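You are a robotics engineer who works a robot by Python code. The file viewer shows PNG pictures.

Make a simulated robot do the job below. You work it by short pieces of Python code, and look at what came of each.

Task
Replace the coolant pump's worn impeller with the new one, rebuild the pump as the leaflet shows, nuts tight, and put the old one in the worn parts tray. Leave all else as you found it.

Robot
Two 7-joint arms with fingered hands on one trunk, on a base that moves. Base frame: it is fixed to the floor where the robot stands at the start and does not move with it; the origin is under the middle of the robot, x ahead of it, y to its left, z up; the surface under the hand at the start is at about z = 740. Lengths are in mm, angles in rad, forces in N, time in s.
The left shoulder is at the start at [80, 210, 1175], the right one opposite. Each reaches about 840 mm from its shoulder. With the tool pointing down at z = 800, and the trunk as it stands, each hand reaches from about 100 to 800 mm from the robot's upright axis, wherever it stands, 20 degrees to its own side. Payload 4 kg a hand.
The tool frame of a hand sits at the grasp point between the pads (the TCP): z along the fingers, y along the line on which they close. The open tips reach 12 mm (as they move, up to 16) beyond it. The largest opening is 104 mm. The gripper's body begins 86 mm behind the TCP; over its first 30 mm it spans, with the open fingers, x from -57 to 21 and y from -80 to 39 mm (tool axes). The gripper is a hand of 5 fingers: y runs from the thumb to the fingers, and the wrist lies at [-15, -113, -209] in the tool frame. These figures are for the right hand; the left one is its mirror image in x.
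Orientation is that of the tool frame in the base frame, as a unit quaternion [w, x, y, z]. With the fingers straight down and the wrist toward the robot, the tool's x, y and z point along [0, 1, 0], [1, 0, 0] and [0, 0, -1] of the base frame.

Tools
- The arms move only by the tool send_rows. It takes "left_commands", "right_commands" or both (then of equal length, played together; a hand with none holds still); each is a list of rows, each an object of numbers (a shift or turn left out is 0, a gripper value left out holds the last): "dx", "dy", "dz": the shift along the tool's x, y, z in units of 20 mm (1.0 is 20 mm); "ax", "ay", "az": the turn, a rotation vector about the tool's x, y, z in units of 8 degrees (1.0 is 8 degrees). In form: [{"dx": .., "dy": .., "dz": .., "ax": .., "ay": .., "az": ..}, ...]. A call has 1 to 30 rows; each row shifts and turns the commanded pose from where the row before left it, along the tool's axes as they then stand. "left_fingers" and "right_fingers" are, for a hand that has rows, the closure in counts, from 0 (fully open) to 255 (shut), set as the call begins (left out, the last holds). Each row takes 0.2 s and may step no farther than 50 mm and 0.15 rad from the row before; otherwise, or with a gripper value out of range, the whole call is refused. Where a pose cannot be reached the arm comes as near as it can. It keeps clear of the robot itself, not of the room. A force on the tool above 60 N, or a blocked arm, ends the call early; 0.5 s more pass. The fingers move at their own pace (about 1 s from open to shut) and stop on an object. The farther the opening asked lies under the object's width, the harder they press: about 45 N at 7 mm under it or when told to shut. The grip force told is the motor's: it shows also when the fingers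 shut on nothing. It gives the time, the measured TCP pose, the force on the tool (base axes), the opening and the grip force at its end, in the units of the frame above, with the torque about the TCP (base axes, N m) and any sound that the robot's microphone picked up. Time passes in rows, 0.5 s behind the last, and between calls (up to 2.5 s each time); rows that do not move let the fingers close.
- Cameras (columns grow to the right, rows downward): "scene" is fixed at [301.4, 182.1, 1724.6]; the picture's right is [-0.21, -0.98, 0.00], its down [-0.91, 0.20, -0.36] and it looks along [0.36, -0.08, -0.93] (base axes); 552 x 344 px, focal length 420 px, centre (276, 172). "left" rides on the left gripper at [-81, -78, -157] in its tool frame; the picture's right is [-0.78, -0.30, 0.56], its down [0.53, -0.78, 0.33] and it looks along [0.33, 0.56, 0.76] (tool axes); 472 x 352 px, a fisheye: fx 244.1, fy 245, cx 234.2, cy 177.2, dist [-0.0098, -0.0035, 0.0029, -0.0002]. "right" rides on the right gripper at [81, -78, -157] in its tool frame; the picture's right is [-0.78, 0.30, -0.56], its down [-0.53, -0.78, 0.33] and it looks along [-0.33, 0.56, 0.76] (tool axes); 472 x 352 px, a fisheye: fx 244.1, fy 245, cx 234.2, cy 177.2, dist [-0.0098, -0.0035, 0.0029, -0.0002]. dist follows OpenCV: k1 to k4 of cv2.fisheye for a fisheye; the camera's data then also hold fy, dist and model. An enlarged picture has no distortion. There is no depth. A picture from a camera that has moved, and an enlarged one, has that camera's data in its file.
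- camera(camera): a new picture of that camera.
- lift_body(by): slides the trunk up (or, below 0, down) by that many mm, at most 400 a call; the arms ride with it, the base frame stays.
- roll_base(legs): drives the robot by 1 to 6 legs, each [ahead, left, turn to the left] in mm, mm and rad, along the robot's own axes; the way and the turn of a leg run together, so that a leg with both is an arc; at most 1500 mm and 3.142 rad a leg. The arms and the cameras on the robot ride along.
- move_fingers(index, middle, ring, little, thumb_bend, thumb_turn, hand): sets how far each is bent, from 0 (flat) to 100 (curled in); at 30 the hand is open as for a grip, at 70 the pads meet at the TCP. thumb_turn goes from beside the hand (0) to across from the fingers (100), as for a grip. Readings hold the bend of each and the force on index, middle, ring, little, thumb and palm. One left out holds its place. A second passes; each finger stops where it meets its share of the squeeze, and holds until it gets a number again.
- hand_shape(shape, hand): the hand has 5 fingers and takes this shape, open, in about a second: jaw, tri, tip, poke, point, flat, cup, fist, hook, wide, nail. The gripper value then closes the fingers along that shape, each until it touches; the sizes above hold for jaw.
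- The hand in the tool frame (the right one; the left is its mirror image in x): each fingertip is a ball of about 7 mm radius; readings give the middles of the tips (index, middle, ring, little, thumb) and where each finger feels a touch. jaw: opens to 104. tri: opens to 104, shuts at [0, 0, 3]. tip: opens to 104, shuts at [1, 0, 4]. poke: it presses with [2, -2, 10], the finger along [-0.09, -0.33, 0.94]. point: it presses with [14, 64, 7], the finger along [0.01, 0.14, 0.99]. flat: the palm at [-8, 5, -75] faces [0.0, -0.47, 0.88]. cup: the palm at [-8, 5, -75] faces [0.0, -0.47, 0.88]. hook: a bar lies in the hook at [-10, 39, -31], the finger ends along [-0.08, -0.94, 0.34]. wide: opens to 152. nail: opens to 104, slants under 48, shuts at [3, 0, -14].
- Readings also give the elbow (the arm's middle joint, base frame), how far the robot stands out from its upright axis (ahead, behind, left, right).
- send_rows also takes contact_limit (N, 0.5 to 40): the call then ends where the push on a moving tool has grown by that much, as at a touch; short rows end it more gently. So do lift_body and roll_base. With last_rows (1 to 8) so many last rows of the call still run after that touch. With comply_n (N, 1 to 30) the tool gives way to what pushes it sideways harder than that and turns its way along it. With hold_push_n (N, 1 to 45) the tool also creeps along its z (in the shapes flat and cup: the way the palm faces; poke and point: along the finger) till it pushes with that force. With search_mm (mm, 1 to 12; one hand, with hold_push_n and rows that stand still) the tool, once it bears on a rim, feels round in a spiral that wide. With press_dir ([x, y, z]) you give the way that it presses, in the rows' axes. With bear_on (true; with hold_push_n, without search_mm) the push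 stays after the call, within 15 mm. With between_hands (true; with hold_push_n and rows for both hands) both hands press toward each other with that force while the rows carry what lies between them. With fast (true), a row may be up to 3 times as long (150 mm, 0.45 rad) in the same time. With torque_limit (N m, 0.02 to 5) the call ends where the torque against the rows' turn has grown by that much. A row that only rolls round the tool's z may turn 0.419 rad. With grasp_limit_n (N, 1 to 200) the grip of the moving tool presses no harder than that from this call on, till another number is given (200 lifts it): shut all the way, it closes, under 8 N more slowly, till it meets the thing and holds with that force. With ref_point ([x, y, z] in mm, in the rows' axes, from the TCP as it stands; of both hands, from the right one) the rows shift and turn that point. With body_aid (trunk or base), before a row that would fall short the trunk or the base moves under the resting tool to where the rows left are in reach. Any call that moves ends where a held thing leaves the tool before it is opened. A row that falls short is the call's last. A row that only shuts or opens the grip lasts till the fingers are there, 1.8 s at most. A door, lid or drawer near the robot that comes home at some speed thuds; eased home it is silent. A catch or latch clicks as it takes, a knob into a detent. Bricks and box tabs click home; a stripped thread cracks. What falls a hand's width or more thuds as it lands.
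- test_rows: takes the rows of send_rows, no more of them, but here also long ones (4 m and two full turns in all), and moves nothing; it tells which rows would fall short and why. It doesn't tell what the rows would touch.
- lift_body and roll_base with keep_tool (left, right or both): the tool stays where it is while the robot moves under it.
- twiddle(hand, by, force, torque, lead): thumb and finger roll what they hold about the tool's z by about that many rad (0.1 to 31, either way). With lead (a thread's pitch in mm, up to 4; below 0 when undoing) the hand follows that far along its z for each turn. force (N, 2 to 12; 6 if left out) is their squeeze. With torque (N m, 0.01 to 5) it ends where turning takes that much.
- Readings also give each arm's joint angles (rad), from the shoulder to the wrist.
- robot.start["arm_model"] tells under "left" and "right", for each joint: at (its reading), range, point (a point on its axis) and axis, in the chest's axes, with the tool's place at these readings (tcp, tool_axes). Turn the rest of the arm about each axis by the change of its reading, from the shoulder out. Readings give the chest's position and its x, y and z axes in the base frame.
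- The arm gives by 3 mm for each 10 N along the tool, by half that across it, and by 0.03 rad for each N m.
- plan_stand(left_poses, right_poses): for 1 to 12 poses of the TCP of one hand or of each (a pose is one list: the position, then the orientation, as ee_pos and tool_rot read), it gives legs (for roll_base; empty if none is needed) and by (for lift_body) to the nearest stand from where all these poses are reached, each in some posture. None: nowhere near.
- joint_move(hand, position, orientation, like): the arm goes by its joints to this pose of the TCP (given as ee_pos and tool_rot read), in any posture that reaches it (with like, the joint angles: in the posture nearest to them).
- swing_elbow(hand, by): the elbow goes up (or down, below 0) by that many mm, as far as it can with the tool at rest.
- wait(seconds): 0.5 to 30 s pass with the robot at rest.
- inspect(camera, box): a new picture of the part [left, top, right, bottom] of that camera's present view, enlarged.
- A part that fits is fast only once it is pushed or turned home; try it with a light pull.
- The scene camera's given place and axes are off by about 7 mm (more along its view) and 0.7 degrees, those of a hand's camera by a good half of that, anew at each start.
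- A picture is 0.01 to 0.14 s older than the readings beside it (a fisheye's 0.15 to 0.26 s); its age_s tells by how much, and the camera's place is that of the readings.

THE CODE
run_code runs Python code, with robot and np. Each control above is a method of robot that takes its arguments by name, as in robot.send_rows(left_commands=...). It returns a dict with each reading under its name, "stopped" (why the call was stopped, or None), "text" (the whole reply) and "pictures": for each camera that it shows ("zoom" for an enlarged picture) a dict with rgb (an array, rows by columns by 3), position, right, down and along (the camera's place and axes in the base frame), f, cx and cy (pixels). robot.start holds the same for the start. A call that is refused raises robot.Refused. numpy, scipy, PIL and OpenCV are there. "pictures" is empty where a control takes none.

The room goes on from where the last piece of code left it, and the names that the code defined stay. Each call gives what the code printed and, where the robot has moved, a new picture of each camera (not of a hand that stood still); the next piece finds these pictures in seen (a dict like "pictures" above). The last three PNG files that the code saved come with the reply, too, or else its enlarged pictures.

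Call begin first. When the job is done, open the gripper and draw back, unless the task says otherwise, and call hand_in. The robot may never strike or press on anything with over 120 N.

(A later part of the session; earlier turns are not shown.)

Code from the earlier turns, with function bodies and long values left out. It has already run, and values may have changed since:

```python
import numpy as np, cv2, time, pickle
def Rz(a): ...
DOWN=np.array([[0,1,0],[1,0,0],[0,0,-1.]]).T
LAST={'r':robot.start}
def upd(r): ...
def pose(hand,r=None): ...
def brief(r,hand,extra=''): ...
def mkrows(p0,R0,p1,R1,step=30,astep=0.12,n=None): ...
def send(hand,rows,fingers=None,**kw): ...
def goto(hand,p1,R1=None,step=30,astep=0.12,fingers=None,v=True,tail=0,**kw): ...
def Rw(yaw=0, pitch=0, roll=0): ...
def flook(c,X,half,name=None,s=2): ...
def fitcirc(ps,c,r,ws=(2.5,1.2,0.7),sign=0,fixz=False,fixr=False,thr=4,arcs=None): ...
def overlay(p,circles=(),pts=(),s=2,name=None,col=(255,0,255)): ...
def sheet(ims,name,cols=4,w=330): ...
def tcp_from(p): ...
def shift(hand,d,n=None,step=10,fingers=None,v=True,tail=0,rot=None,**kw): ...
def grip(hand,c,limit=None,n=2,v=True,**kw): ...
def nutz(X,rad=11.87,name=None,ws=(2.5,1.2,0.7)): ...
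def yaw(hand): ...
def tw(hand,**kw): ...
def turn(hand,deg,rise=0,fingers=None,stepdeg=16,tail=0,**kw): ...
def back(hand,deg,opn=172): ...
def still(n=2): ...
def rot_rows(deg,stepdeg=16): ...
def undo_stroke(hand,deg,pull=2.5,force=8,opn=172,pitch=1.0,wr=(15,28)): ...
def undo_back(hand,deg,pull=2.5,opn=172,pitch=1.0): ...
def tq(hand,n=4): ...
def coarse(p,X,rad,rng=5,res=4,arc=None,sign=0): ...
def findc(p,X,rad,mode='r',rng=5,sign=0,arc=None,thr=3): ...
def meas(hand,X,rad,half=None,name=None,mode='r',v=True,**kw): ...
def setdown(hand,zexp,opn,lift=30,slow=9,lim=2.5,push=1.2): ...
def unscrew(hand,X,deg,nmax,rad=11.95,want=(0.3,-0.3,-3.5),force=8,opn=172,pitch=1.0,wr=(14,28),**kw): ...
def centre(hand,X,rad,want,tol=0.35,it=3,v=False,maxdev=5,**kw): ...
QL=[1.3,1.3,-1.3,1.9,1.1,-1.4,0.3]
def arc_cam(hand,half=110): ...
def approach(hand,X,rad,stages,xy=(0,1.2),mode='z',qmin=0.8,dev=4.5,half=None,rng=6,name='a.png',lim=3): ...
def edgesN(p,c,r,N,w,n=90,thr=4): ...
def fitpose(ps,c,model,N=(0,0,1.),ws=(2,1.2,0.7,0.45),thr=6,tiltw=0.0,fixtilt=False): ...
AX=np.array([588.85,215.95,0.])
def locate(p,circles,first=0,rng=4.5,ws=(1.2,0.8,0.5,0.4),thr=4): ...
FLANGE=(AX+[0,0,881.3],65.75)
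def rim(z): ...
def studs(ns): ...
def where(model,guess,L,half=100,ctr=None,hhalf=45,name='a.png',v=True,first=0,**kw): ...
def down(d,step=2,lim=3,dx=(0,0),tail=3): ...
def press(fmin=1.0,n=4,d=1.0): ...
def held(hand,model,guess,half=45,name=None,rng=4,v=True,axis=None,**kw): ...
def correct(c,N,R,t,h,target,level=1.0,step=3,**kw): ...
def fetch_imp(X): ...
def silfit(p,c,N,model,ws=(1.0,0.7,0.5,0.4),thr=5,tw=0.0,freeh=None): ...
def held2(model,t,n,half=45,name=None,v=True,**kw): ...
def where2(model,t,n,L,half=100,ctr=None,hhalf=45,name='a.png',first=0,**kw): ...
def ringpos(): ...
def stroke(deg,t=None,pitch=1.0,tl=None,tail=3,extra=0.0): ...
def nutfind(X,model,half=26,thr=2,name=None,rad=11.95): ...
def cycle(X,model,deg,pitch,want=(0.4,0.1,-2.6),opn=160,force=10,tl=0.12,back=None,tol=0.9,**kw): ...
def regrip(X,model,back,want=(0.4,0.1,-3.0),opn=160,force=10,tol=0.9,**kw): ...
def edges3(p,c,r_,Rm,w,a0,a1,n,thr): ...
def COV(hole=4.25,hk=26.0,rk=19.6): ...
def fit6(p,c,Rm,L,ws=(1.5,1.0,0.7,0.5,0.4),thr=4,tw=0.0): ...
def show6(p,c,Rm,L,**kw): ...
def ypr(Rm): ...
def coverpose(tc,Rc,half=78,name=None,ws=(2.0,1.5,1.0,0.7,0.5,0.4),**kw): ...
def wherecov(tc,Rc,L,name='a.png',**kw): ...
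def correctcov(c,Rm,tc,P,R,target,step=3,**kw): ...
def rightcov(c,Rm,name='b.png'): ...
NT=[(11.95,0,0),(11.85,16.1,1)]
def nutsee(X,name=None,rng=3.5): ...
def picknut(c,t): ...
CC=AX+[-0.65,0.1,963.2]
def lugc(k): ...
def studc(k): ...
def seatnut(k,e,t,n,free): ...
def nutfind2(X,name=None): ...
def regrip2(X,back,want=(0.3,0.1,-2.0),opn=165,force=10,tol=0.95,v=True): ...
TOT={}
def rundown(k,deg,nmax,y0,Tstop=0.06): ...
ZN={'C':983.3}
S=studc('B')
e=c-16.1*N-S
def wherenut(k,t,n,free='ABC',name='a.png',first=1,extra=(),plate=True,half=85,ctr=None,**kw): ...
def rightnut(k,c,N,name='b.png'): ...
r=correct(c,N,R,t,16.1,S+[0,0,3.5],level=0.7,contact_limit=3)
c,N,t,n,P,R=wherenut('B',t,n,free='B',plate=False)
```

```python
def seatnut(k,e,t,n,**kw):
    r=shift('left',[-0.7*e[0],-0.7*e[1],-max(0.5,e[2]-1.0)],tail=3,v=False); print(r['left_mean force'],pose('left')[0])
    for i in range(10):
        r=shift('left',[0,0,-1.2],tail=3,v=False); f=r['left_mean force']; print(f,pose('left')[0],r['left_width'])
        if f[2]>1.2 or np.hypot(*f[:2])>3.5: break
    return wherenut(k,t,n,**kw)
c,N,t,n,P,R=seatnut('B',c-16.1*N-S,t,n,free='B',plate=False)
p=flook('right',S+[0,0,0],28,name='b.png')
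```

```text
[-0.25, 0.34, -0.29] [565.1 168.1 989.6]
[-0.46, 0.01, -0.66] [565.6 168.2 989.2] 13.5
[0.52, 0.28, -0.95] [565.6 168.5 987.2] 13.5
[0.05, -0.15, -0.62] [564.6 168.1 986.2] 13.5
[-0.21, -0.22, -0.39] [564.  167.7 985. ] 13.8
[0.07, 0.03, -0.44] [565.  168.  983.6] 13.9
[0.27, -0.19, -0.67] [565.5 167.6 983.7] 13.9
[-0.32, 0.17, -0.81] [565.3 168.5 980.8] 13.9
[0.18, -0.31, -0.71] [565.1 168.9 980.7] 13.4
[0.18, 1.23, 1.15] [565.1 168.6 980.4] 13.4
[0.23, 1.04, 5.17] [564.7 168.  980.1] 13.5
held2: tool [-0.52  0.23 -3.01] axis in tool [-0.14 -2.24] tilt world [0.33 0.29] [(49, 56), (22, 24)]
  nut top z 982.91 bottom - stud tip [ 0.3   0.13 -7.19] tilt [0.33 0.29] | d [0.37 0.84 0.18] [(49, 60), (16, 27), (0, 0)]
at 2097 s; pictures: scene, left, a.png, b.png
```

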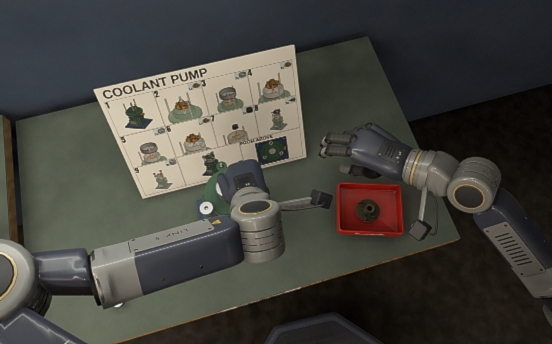

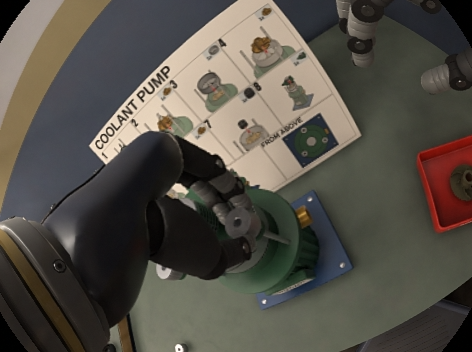

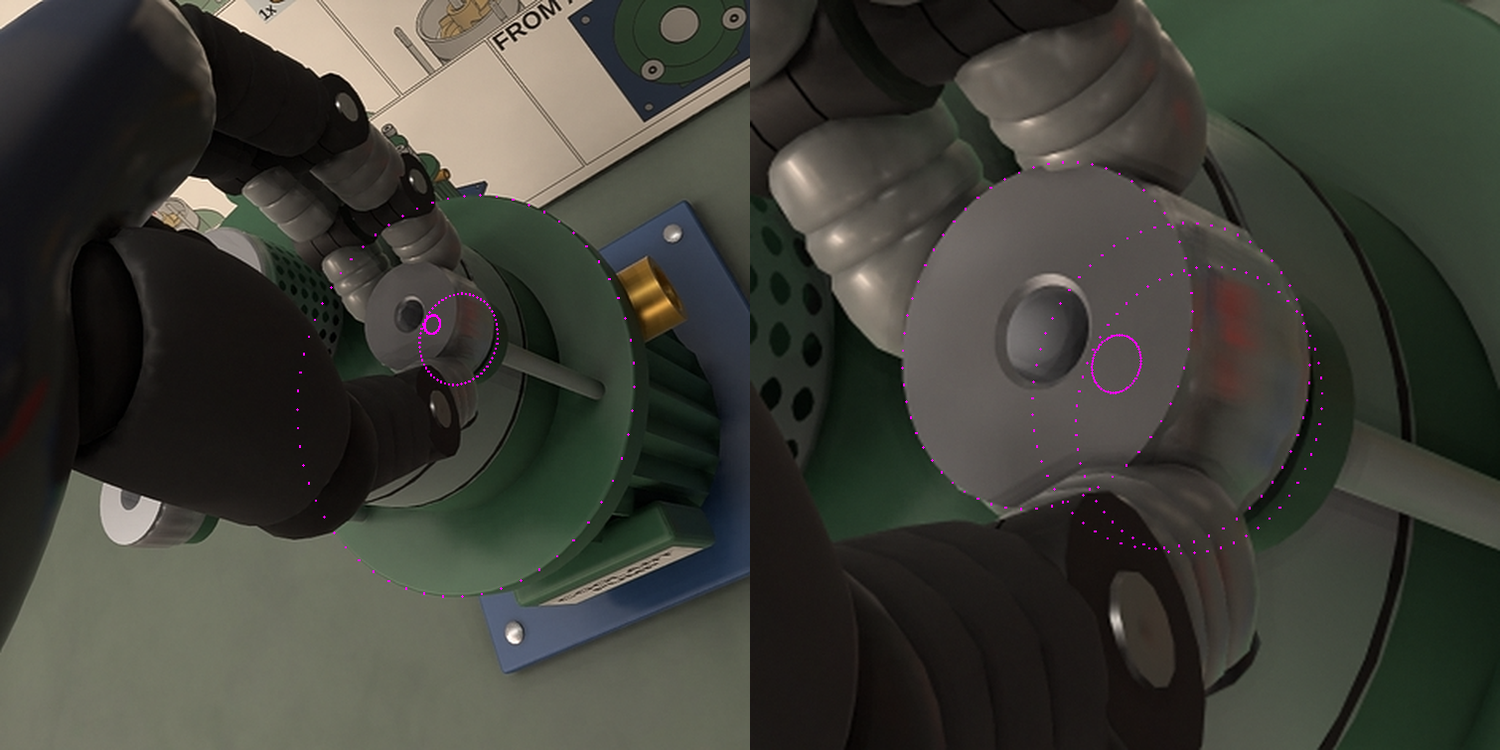

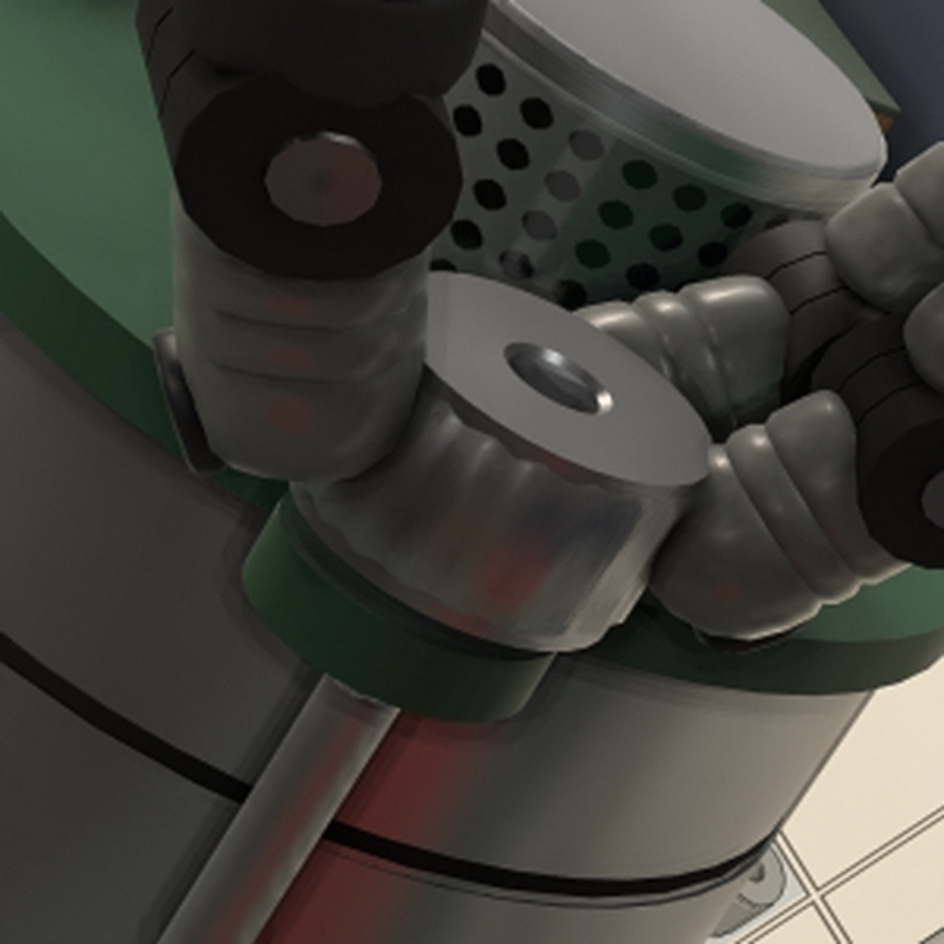

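```python
P0,R0=pose('left'); W=Rz(np.radians(-62)); cw=P0+R0@t
r=send('left',mkrows(P0,R0,cw+W@(P0-cw)+[0,0,0.3],W@R0,10,0.13)+still(3),torque_limit=0.12); brief(r,'left'); print(r['left_mean force'])
TOT['B']=62; ZN['B']=983.3
im1=flook('right',S+[0,0,0],20)['rgb']
grip('left',165,v=False,n=1)
r=goto('left',pose('left')[0],Rw(-58),astep=0.05,tail=1)
done=rundown('B',66,5,4)
im2=flook('right',S+[0,0,0],20)['rgb']
sheet([im1,im2,LAST['im']],'a.png',3,500)
```

```text
t=2099.4 left p=[566.5 167.8 980. ] rot=[ -0.93  -2.12 -58.05] F=[1.6 0.  3.5] T=[0.01 0.03 0.04] w=13.6 g=10.4 ff=[7.5, 4.2, 0.1, 0.0, 9.5, 0.0] stop=None 
[1.32, -0.42, 4.17]
 t=2102.1 left p=[566.6 167.8 978.6] rot=[  0.08   0.42 -58.09] F=[0.5 1.1 0.2] T=[ 0.   -0.01 -0.02] w=35.5 g=0.1 ff=[0.1, 0.1, 0.0, 0.1, 0.0, 0.0] stop=None 
  z 983.2 t [ 0.04  0.32 -2.68] True w 13.6 F [0.78, 0.08, -0.02] | stroke 66: yaw -62.0 F [3.37, -2.59, 0.07] T [-0.03, -0.03, 0.03] w 13.2 None 
  z 983.0 t [ 0.94 -0.13 -2.37] True w 16.6 F [0.58, -0.09, 0.13] | stroke 66: yaw -61.6 F [-0.37, -1.1, 0.15] T [-0.02, -0.02, 0.01] w 16.5 None 
  z 982.7 t [ 0.21  0.31 -1.84] True w 12.5 F [-0.74, 0.44, 0.2] | stroke 66: yaw -61.9 F [0.62, 1.57, 0.01] T [0.03, 0.0, 0.02] w 11.8 None 
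  z 982.9 t [ 0.04 -0.36 -2.7 ] True w 16.6 F [-0.02, 0.18, 0.29] | stroke 66: yaw -62.1 F [2.21, -1.63, 0.04] T [-0.02, -0.06, 0.06] w 15.7 None 
      mean torque 0.026 turns 0.91
  z 982.3 t [ 0.72  0.48 -2.41] True w 16.7 F [0.2, -0.06, 0.09] | stroke 66: yaw -62.1 F [2.11, 0.32, -0.04] T [-0.02, -0.03, 0.0] w 15.5 None 
turns 1.09
at 2146 s; pictures: scene, left, a.png
```

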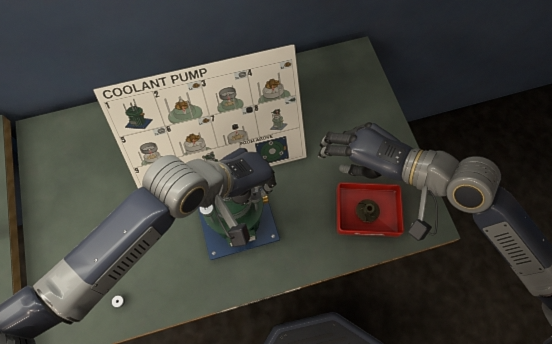

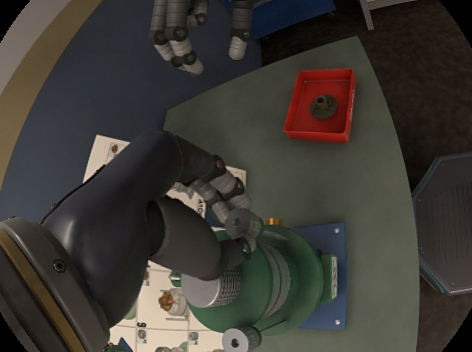

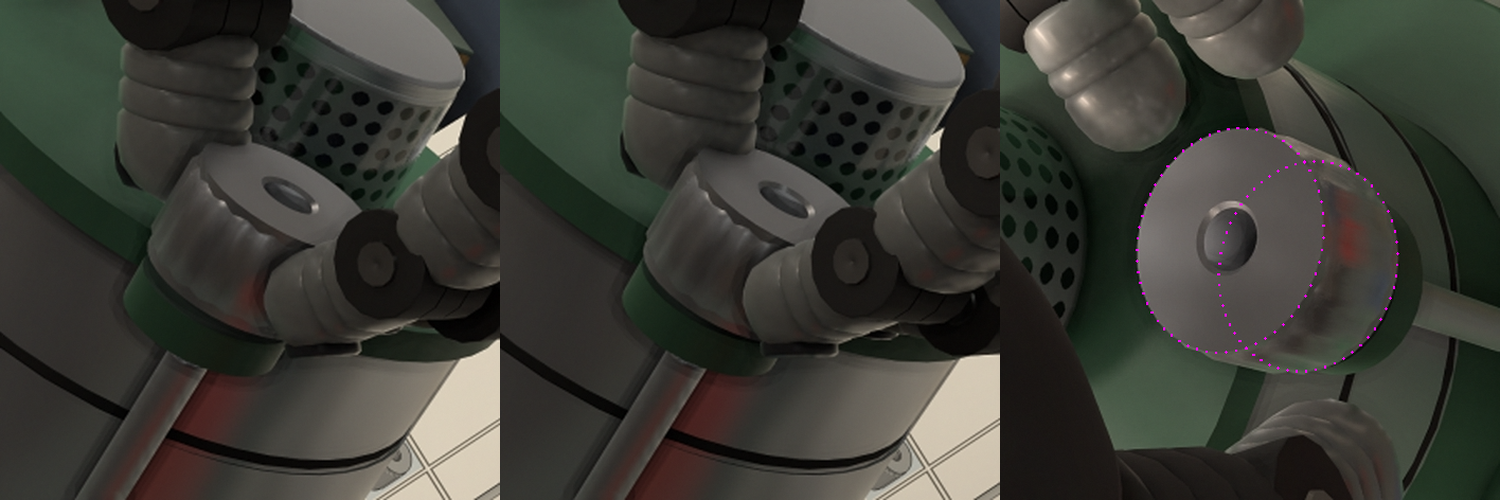

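```python
done=rundown('B',66,23,4); print(done)
im3=flook('right',S+[0,0,0],20)['rgb']
sheet([im1,im3,LAST['im']],'a.png',3,500)
```

```text
z 981.8 t [ 0.91  0.66 -2.46] True w 16.2 F [0.51, 0.07, 0.23] | stroke 66: yaw -62.1 F [0.66, -1.44, 0.12] T [0.0, -0.05, -0.02] w 15.8 None 
  z 981.4 t [ 0.85 -0.1  -1.67] True w 16.0 F [0.48, -0.06, 0.1] | stroke 66: yaw -62.1 F [2.8, 0.88, 0.3] T [0.0, -0.04, -0.02] w 15.4 None 
  z 981.6 t [ 0.74 -0.02 -1.92] True w 17.0 F [0.3, -0.07, -0.06] | stroke 66: yaw -61.8 F [2.44, -1.04, -0.39] T [-0.02, -0.04, 0.02] w 15.1 None 
  z 981.7 t [ 0.89  0.81 -1.88] True w 16.1 F [0.37, -0.17, 0.31] | stroke 66: yaw -62.2 F [0.08, -0.89, -0.06] T [0.01, -0.04, 0.02] w 16.0 None 
  z 980.7 t [-0.3  -0.53 -3.74] True w 13.8 F [0.57, 0.25, 0.15] | stroke 66: yaw -61.8 F [2.29, -0.54, 0.06] T [0.01, -0.02, 0.02] w 13.2 None 
  z 981.0 t [-0.61 -0.2  -2.49] True w 16.1 F [0.25, -0.1, 0.3] | stroke 66: yaw -61.6 F [2.25, 0.03, 0.06] T [0.03, -0.04, 0.04] w 16.7 None 
  z 981.2 t [ 0.78  0.21 -2.08] True w 13.7 F [0.88, -0.26, 0.27] | stroke 66: yaw -62.0 F [1.4, -1.62, 0.07] T [-0.04, -0.04, 0.03] w 11.6 None 
  z 980.6 t [-0.19 -0.38 -1.85] True w 15.8 F [-0.57, 0.04, 0.17] | stroke 66: yaw -62.2 F [3.13, -0.03, 0.39] T [0.02, 0.01, 0.06] w 16.0 None 
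      mean torque 0.028 turns 2.56
  z 980.4 t [ 0.54 -0.33 -2.42] True w 15.2 F [0.04, -0.02, 0.28] | stroke 66: yaw -61.6 F [0.02, 1.01, -0.16] T [0.01, -0.03, 0.06] w 15.0 None 
      mean torque 0.024 turns 2.74
  z 980.6 t [-0.34 -0.4  -2.01] True w 14.7 F [-0.06, 0.05, 0.23] | stroke 66: yaw -62.2 F [2.89, -1.76, -0.19] T [0.01, -0.02, 0.07] w 15.2 None 
      mean torque 0.036 turns 2.92
  z 980.5 t [ 1.17 -0.   -2.56] True w 14.4 F [0.22, -0.15, -0.03] | stroke 66: yaw -61.9 F [-0.93, -1.31, -0.88] T [-0.02, -0.01, 0.04] w 14.4 None 
  z 979.5 t [ 0.01 -0.48 -1.65] True w 16.5 F [0.28, 0.01, 0.1] | stroke 66: yaw -62.0 F [0.01, -0.69, 0.22] T [-0.02, 0.0, 0.01] w 15.7 None 
  z 980.6 t [ 0.68  0.59 -0.68] True w 17.0 F [0.14, 0.12, 0.09] | stroke 66: yaw -61.9 F [2.51, -0.33, 0.34] T [-0.01, -0.01, -0.01] w 16.9 None 
  z 979.6 t [ 0.75  0.56 -2.34] True w 14.2 F [0.44, 0.25, 0.17] | stroke 66: yaw -62.0 F [2.35, 0.59, -0.05] T [0.04, -0.06, 0.02] w 15.1 None 
  z 980.2 t [ 0.34  0.71 -2.04] True w 14.5 F [0.32, -0.04, 0.14] | stroke 66: yaw -62.1 F [2.06, -1.41, -0.02] T [-0.03, 0.02, 0.02] w 15.6 None 
  z 979.4 t [-0.23  0.34 -1.61] True w 16.5 F [0.03, 0.34, 0.36] | stroke 66: yaw -62.1 F [2.24, 0.4, 0.23] T [-0.01, -0.07, 0.02] w 16.5 None 
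  z 979.1 t [ 0.83 -0.05 -2.91] True w 16.7 F [0.21, 0.04, 0.23] | stroke 66: yaw -61.9 F [-0.11, 1.11, 0.06] T [-0.02, -0.04, 0.04] w 15.5 None 
  z 980.0 t [ 1.12  0.32 -1.1 ] True w 14.6 F [0.13, -0.03, 0.24] | stroke 66: yaw -61.8 F [2.05, 1.57, 0.12] T [-0.02, -0.05, 0.11] w 14.1 None 
      mean torque 0.078 turns 4.39
True
at 2304 s; pictures: scene, a.png
```

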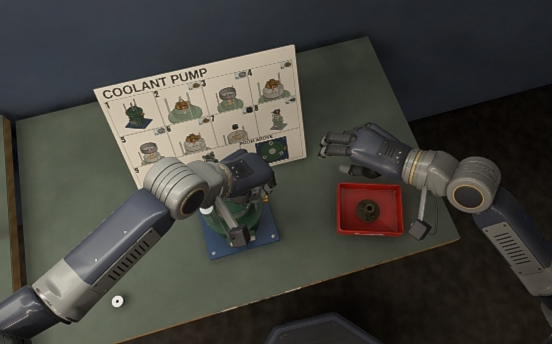

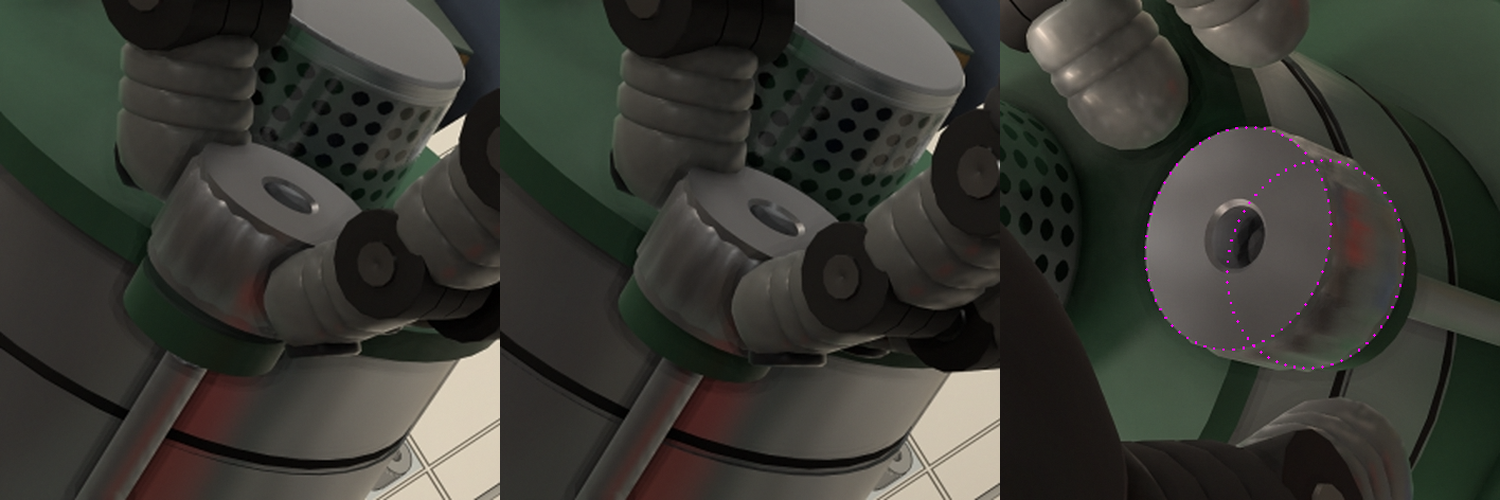

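```python
r=grip('left',165,n=2,v=False)
r=shift('left',[0,0,45],step=6,contact_limit=4,tail=1); assert not r['stopped']
r=goto('left',[550,230,1040],Rw(-30),step=20,astep=0.1,fingers=160)
r=goto('left',[475,480,1020],DOWN,step=25,astep=0.1)
X=np.array([460.0,510.2,757.5])
r=goto('left',[X[0],X[1],815],DOWN,step=22,tail=2); print(r['left_elbow'])
c,t,im=nutsee(X,rng=6)
t,n=picknut(c,t)
```

```text
t=2308.8 left p=[ 566.   168.3 1021.9] rot=[  0.17   0.51 -61.87] F=[ 0.6  0.2 -0.1] T=[ 0.01 -0.01  0.01] w=36.8 g=0.1 ff=[0.1, 0.1, 0.1, 0.0, 0.0, 0.0] stop=None 
 t=2310.6 left p=[ 549.8  228.7 1039.8] rot=[ -0.16   0.16 -29.84] F=[-0.3  1.1 -0.2] T=[0.01 0.03 0.01] w=38.4 g=0.0 ff=[0.0, 0.1, 0.0, 0.0, 0.1, 0.0] stop=None 
 t=2315.2 left p=[ 475.7  479.8 1019.1] rot=[-0.32 -0.16  0.  ] F=[-0.1  0.2 -0.2] T=[-0.01  0.01 -0.02] w=38.5 g=0.0 ff=[0.1, 0.1, 0.0, 0.1, 0.0, 0.0] stop=None 
 t=2317.6 left p=[460.9 511.8 814.9] rot=[ 0.24 -0.08 -0.16] F=[0.6 0.6 0.5] T=[ 0.04 -0.02  0.02] w=38.5 g=0.0 ff=[0.1, 0.0, 0.0, 0.0, 0.0, 0.0] stop=None 
[170.3, 297.3, 945.3]
  nut z-mode [459.01 507.8  757.5 ] 11.84 0.99 outline [459.8  508.61 755.26] [(57, 59), (15, 25)] tool [-2.46 -0.78 59.51]
  nut z-mode [459.7  509.89 757.5 ] 11.89 0.99 outline [460.17 510.42 756.37] [(57, 59), (13, 22)] tool [ 2.24  1.33 25.77]
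  nut z-mode [457.68 509.25 757.5 ] 11.83 0.99 outline [458.42 510.04 755.85] [(58, 59), (17, 24)] tool [-0.11 -0.75 10.75]
  nut z-mode [459.65 508.76 757.5 ] 11.93 1.0 outline [459.86 509.02 757.04] [(56, 58), (14, 23)] tool [ 0.47  0.94 -2.69]
grip t=2325.0 left p=[458.6 509.  753.3] rot=[ 0.24 -0.08 -0.16] F=[-0.2 -0.1  0.4] T=[ 0.   -0.05  0.  ] w=15.2 g=8.8 ff=[3.5, 3.7, 0.0, 0.1, 7.0, 0.0] stop=None 
   tips [[-8.2, 15.0, 4.0], [8.8, 14.0, 4.0], [24.8, -7.1, -63.2], [36.0, -7.8, -68.0], [0.2, -15.7, 3.0]]
[[-5.6, 10.9, 3.9], [6.1, 11.0, 4.2], None, None, [0.5, -11.4, 2.8]]
 t=2327.2 left p=[458.6 509.5 779.4] rot=[ 0.24 -0.08 -0.16] F=[-0.1 -0.4  0. ] T=[-0.02  0.02  0.  ] w=16.5 g=9.9 ff=[4.6, 5.0, 0.0, 0.0, 8.8, 0.0] stop=None 
[0.08, 0.11, -0.75] [[-5.4, 11.0, 4.1], [6.5, 11.7, 4.0], None, None, [0.7, -9.7, 3.2]]
held2: tool [ 0.78  1.2  -3.56] axis in tool [-1.51 -0.83] tilt world [0.64 1.27] [(49, 55), (21, 23)]
at 2327 s; pictures: scene, left, a.png
```

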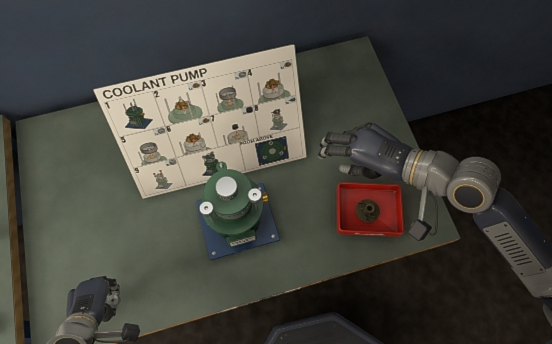

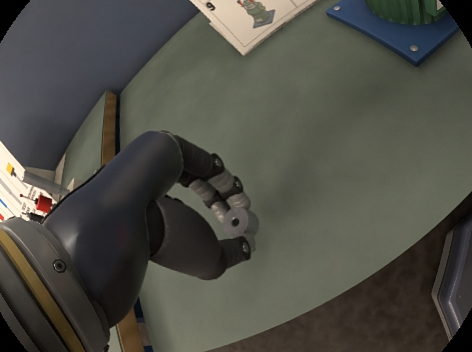

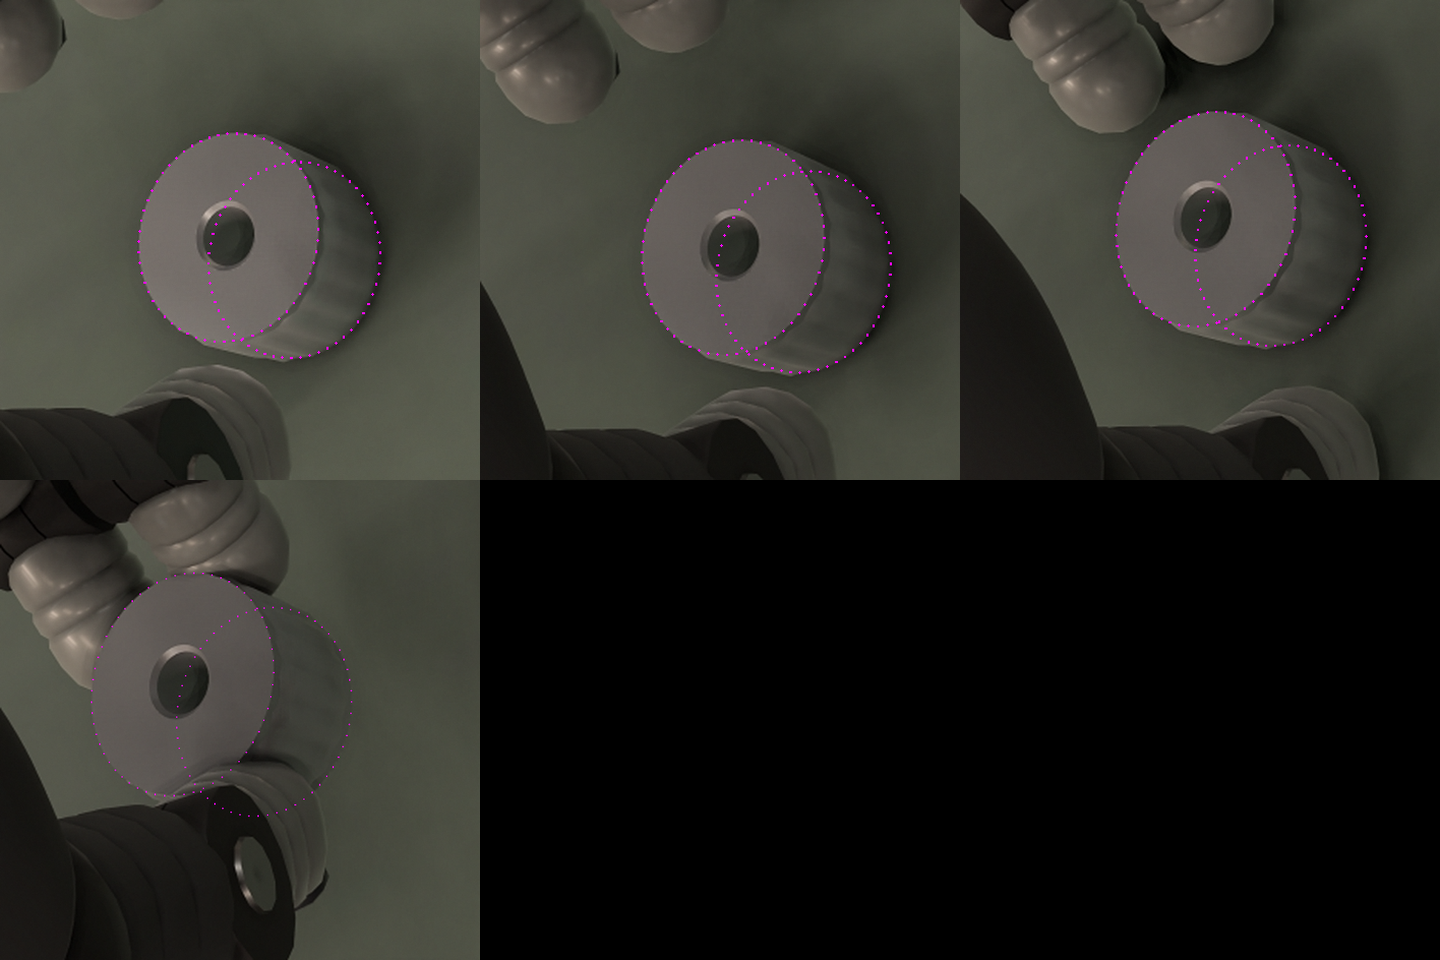

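```python
r=goto('left',[490,500,950],DOWN,step=20,tail=2); print(r['left_elbow'],r['left_joint angles'],QL)
r=upd(robot.swing_elbow(hand='left',by=60)); brief(r,'left'); print(r['left_elbow'],r['left_joint angles'])
```

```text
t=2329.5 left p=[489.9 499.3 953.3] rot=[-0.16  0.16  0.  ] F=[-0.3  0.7 -0.8] T=[-0.02  0.01  0.04] w=16.5 g=9.9 ff=[4.7, 5.0, 0.0, 0.0, 8.9, 0.1] stop=None 
[191.1, 388.5, 965.9] [1.398, 0.421, -0.63, 1.908, 0.672, -1.674, -0.48] [1.3, 1.3, -1.3, 1.9, 1.1, -1.4, 0.3]
 t=2330.8 left p=[488.8 501.5 951.7] rot=[-0.08  0.24  0.  ] F=[-0.7  0.1  0.5] T=[-0.01  0.02  0.03] w=16.6 g=9.4 ff=[4.5, 5.1, 0.0, 0.0, 9.0, 0.1] stop=None 
[115.1, 468.9, 1023.2] [1.815, 0.756, -1.278, 1.906, 0.948, -1.382, -0.202]
at 2331 s; pictures: scene, left
```

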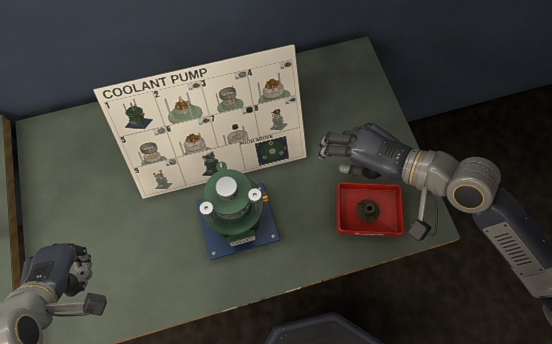

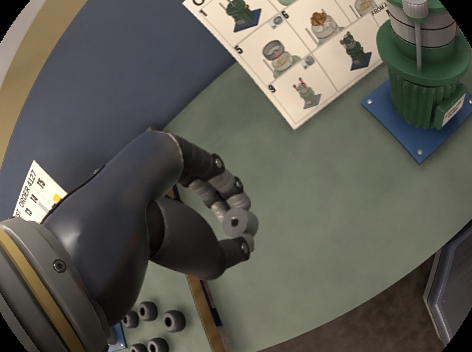

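```python
r=upd(robot.swing_elbow(hand='left',by=140)); brief(r,'left'); print(r['left_elbow'],r['left_joint angles'])
r=goto('left',[520,460,1040],DOWN,step=20,tail=2); print(r['left_elbow'],r['left_joint angles'])
S=studc('A')
P0,R0=pose('left'); P1=np.array([S[0],S[1],1035.]); P2=np.array([S[0],S[1],978.])
rows=mkrows(P0,R0,P1,Rw(-47),40,0.14)+mkrows(P1,Rw(-47),P2,Rw(-47),40,0.14)+rot_rows(-66,16)
print(len(rows)); print(robot.test_rows(left_commands=rows)['text'][:700])
```

```text
t=2331.5 left p=[489.  501.6 952.2] rot=[-0.16  0.16  0.16] F=[-0.1 -0.2 -0.4] T=[-0.01 -0.01  0.01] w=16.6 g=9.8 ff=[4.6, 5.1, 0.0, 0.1, 8.7, 0.0] stop=None 
[93.8, 498.6, 1054.3] [1.862, 0.897, -1.414, 1.906, 1.031, -1.257, -0.12]
 t=2333.3 left p=[ 521.1  459.6 1037.1] rot=[0.24 0.08 0.  ] F=[-0.6  0.3 -0.6] T=[-0.01 -0.03  0.01] w=16.6 g=9.9 ff=[4.8, 4.8, 0.0, 0.0, 8.7, 0.0] stop=None 
[155.0, 542.7, 1099.9] [1.606, 1.093, -1.211, 1.984, 1.105, -1.426, 0.175]
14
every row is in reach
left fingertips at the last pose, as now bent (base frame): [[629.0, 208.0, 975.0], [645.0, 201.0, 975.0], [667.0, 212.0, 1045.0], [679.0, 209.0, 1050.0], [650.0, 232.0, 976.0]]
at 2333 s; pictures: scene, left
```

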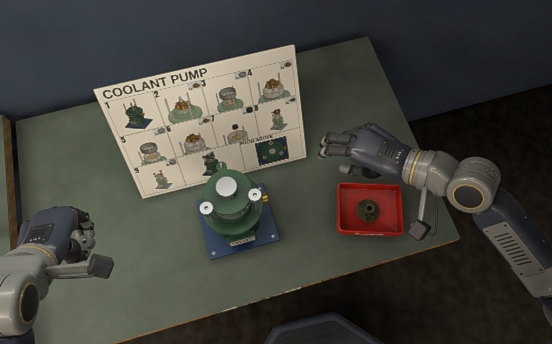

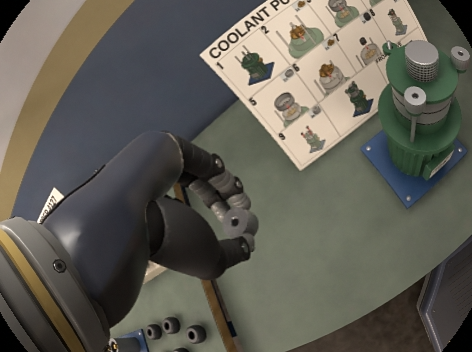

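```python
r=goto('left',[S[0],S[1],1038],Rw(-47),step=14,astep=0.07); print(r['left_elbow'])
r=goto('left',[S[0],S[1],1018],Rw(-47),step=8,astep=0.08,tail=3); print(r['left_elbow'],r.get('left_touch'),r["left joints allow a turn about the tool's z of"])
NB=[(studc('B')+[0,0,5.4],11.95),(studc('C')+[0,0,5.4],11.95)]
c,N,t,n,P,R=wherenut('A',t,n,free='A',first=0,extra=NB,ws=(1.5,1,0.7,0.5,0.4))
```

```text
t=2337.9 left p=[ 642.1  218.2 1041.4] rot=[  0.08  -0.08 -47.18] F=[ 0.1  0.5 -0.4] T=[0.   0.   0.01] w=14.6 g=9.6 ff=[6.3, 6.2, 0.0, 0.1, 9.0, 0.0] stop=None 
[364.0, 498.4, 1137.7]
 t=2339.2 left p=[ 643.1  217.8 1016.3] rot=[  0.08  -0.08 -47.18] F=[-0.7 -0.3 -0.3] T=[ 0.03 -0.01 -0.02] w=16.2 g=10.4 ff=[6.4, 6.7, 0.0, 0.0, 9.2, 0.0] stop=None 
[358.2, 492.8, 1130.4] [[-5.7, 11.3, 4.3], [5.4, 11.5, 3.5], None, None, [-0.3, -10.8, 3.0]] [2.443, -3.316]
held2: tool [ 0.58  1.1  -3.58] axis in tool [-3.47 -1.22] tilt world [3.17 1.48] [(53, 56), (22, 24)]
  nut top z 1019.99 bottom - stud tip [-0.14 -2.15 29.92] tilt [3.17 1.48] | d [ 0.71 -1.67  1.18] [(46, 75), (44, 47), (37, 59), (14, 19), (118, 120), (108, 115)]
at 2339 s; pictures: scene, left, a.png
```

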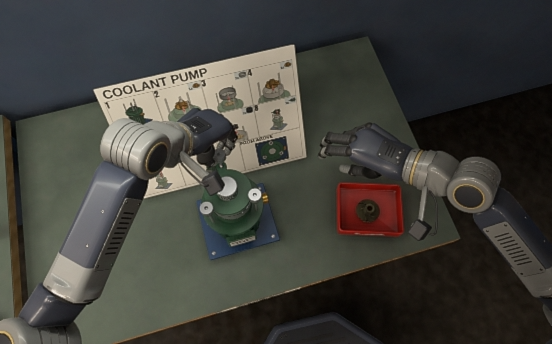

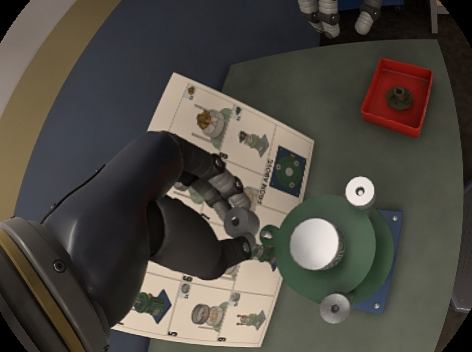

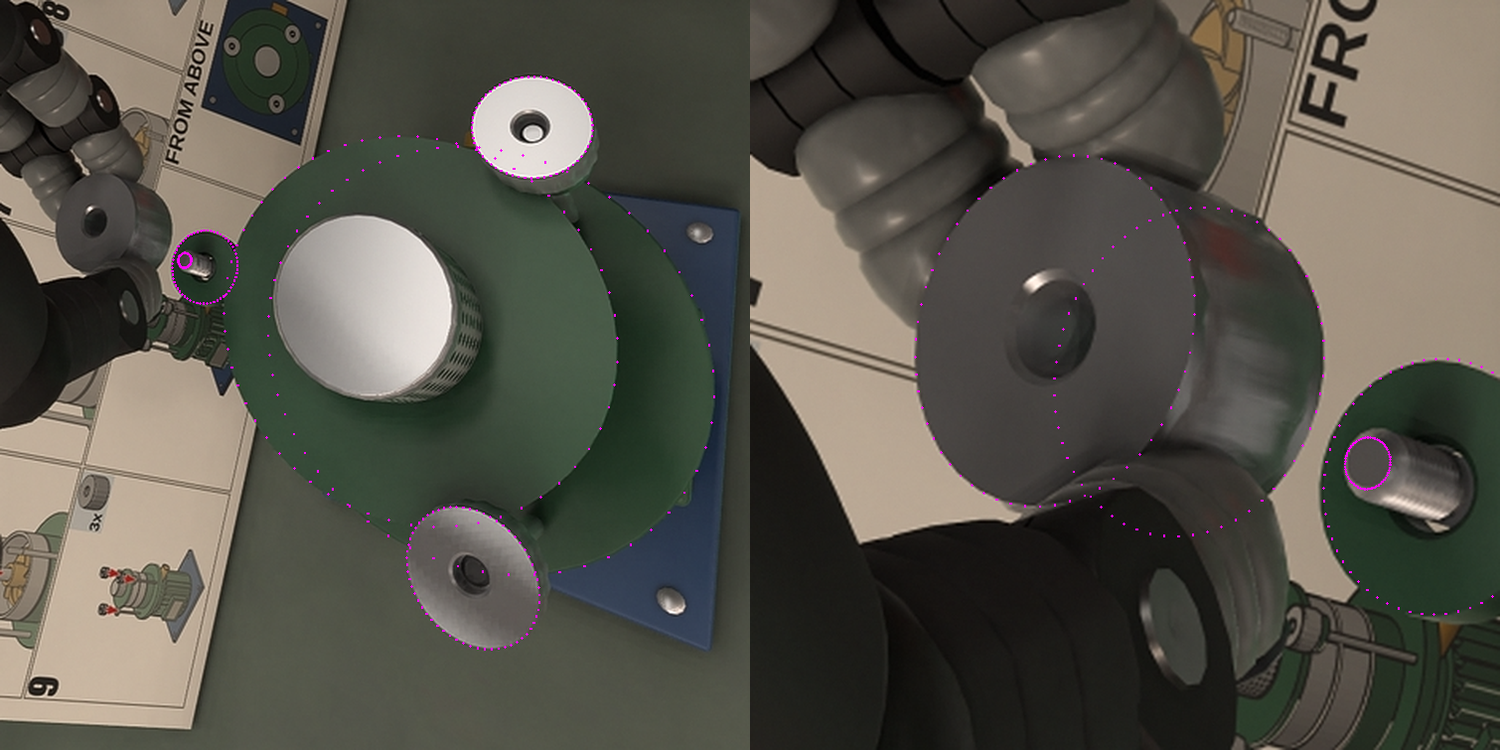

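```python
r=correct(c,N,R,t,16.1,S+[0,0,5],level=0.9,contact_limit=3); brief(r,'left')
c,N,t,n,P,R=wherenut('A',t,n,free='A',first=0,extra=NB)
e=c-16.1*N-S
if np.linalg.norm(LAST['d'])<3.5 and 0.6<np.hypot(*e[:2])<3 :
    r=correct(c,N,R,t,16.1,S+[0,0,3.5],level=0.7,contact_limit=3); brief(r,'left')
    c,N,t,n,P,R=wherenut('A',t,n,free='A',first=0,extra=NB)
p=flook('right',S+[0,0,3],28,name='b.png')
```

```text
t=2341.8 left p=[643.7 221.4 992. ] rot=[  2.34  -2.17 -47.13] F=[ 0.8 -0.6  0.1] T=[0.03 0.02 0.02] w=14.7 g=10.6 ff=[5.3, 5.5, 0.1, 0.0, 8.6, 0.0] stop=None 
held2: tool [ 0.89  0.74 -3.29] axis in tool [-2.79  0.63] tilt world [-1.26  0.97] [(46, 53), (19, 24)]
  nut top z 995.02 bottom - stud tip [0.54 0.82 4.92] tilt [-1.26  0.97] | d [ 0.56 -1.39  0.37] [(42, 80), (23, 45), (32, 53), (7, 9), (117, 120), (116, 120)]
 t=2342.6 left p=[642.4 220.5 990.1] rot=[  2.67  -0.83 -47.03] F=[ 0.9  0.2 -0.4] T=[-0.01  0.02 -0.03] w=14.1 g=9.4 ff=[5.0, 5.9, 0.0, 0.0, 9.0, 0.1] stop=None 
held2: tool [ 1.23  0.93 -3.22] axis in tool [-2.42 -0.11] tilt world [-0.03 -0.41] [(51, 53), (18, 24)]
  nut top z 992.47 bottom - stud tip [0.32 0.43 2.37] tilt [-0.03 -0.41] | d [ 1.53 -1.24  0.09] [(39, 79), (23, 33), (33, 55), (3, 6), (118, 119), (113, 120)]
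at 2343 s; pictures: scene, left, a.png, b.png
```

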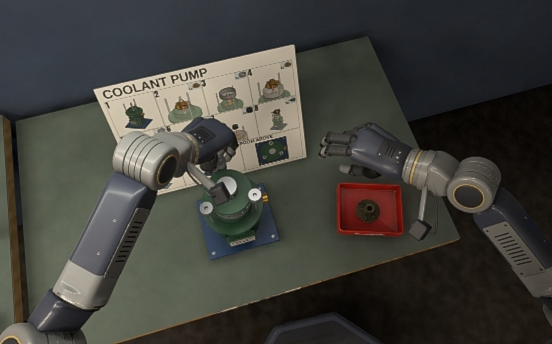

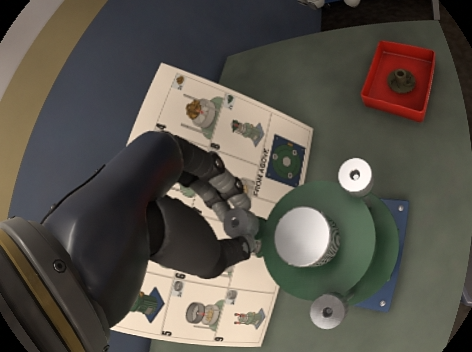

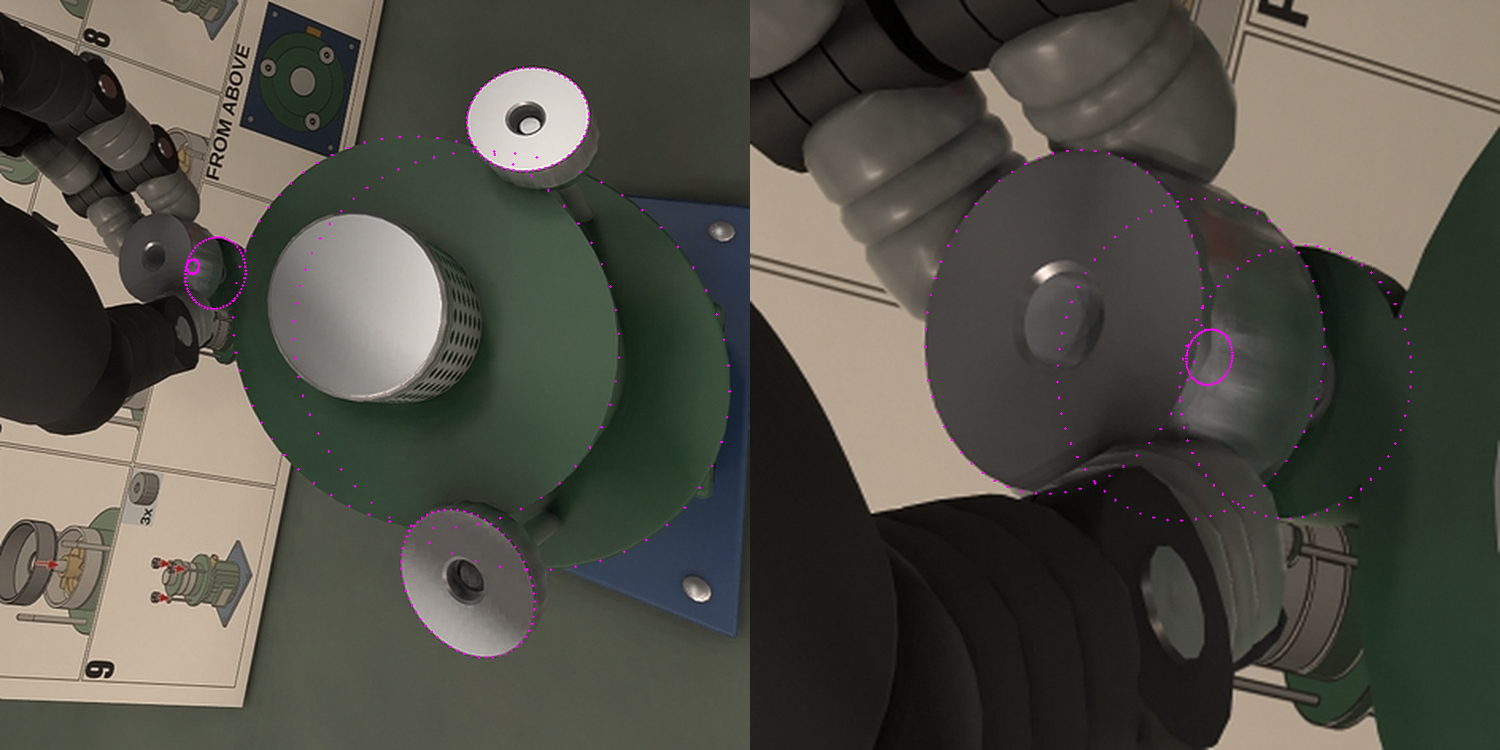

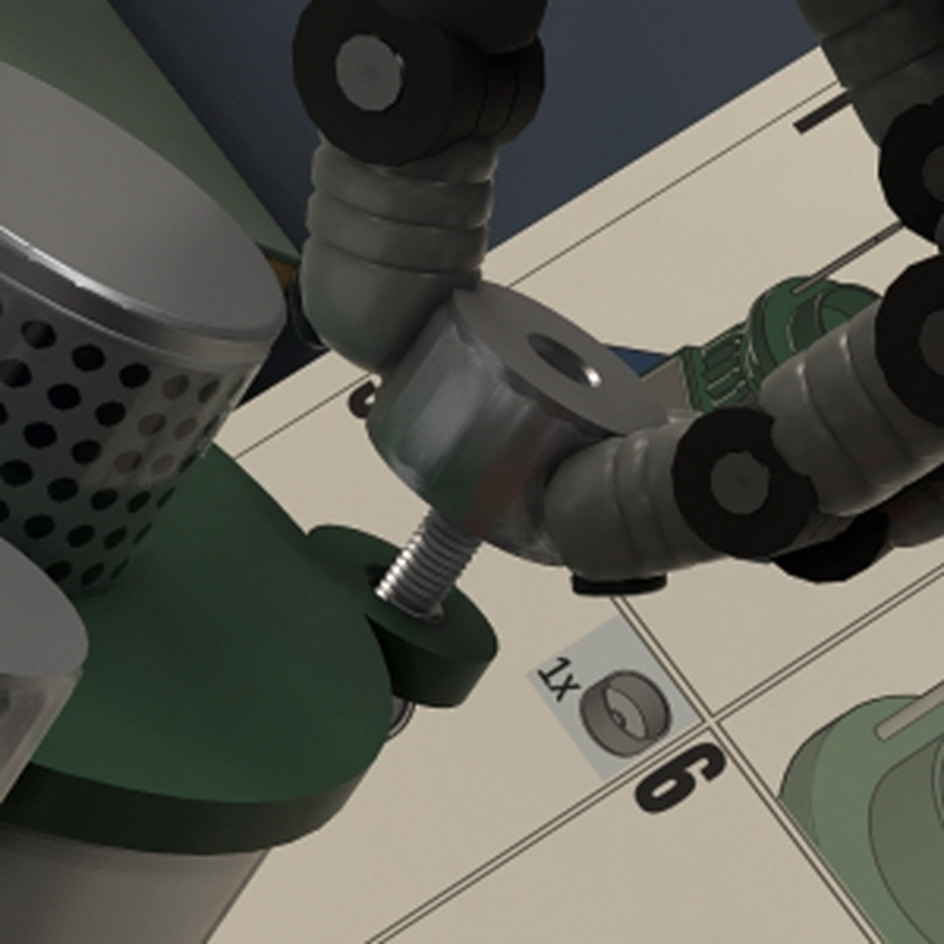

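```python
c,N,t,n,P,R=seatnut('A',c-16.1*N-S,t,n,free='',first=0,extra=NB)
p=flook('right',S+[0,0,0],28,name='b.png')
```

```text
[0.11, -0.05, -0.46] [641.2 218.8 988. ]
[0.01, -0.15, -0.63] [640.9 220.3 986. ] 14.1
[-0.47, 0.47, -0.33] [641.6 220.4 984.3] 14.1
[0.38, 0.28, 0.18] [641.1 219.6 984.8] 14.1
[0.74, -0.15, -0.33] [642.  220.4 984. ] 14.1
[0.47, 0.08, -0.53] [642.3 219.4 982.3] 14.1
[2.28, 0.33, -0.26] [642.3 219.9 981.8] 14.0
[3.13, 0.91, -1.01] [642.2 220.2 980.1] 14.2
[3.04, 1.39, 0.85] [642.  220.2 979.7] 15.5
[2.68, 1.03, 2.01] [643.2 219.7 978.1] 15.7
held2: tool [ 1.46  1.07 -3.77] axis in tool [-3.17 -0.01] tilt world [0.23 0.36] [(52, 56), (20, 26)]
  nut top z 982.98 bottom - stud tip [ 0.36 -0.14 -7.12] tilt [0.23 0.36] | d [ 1.26 -1.3  -0.38] [(39, 67), (20, 37), (118, 119), (111, 118)]
at 2352 s; pictures: scene, left, a.png, b.png
```

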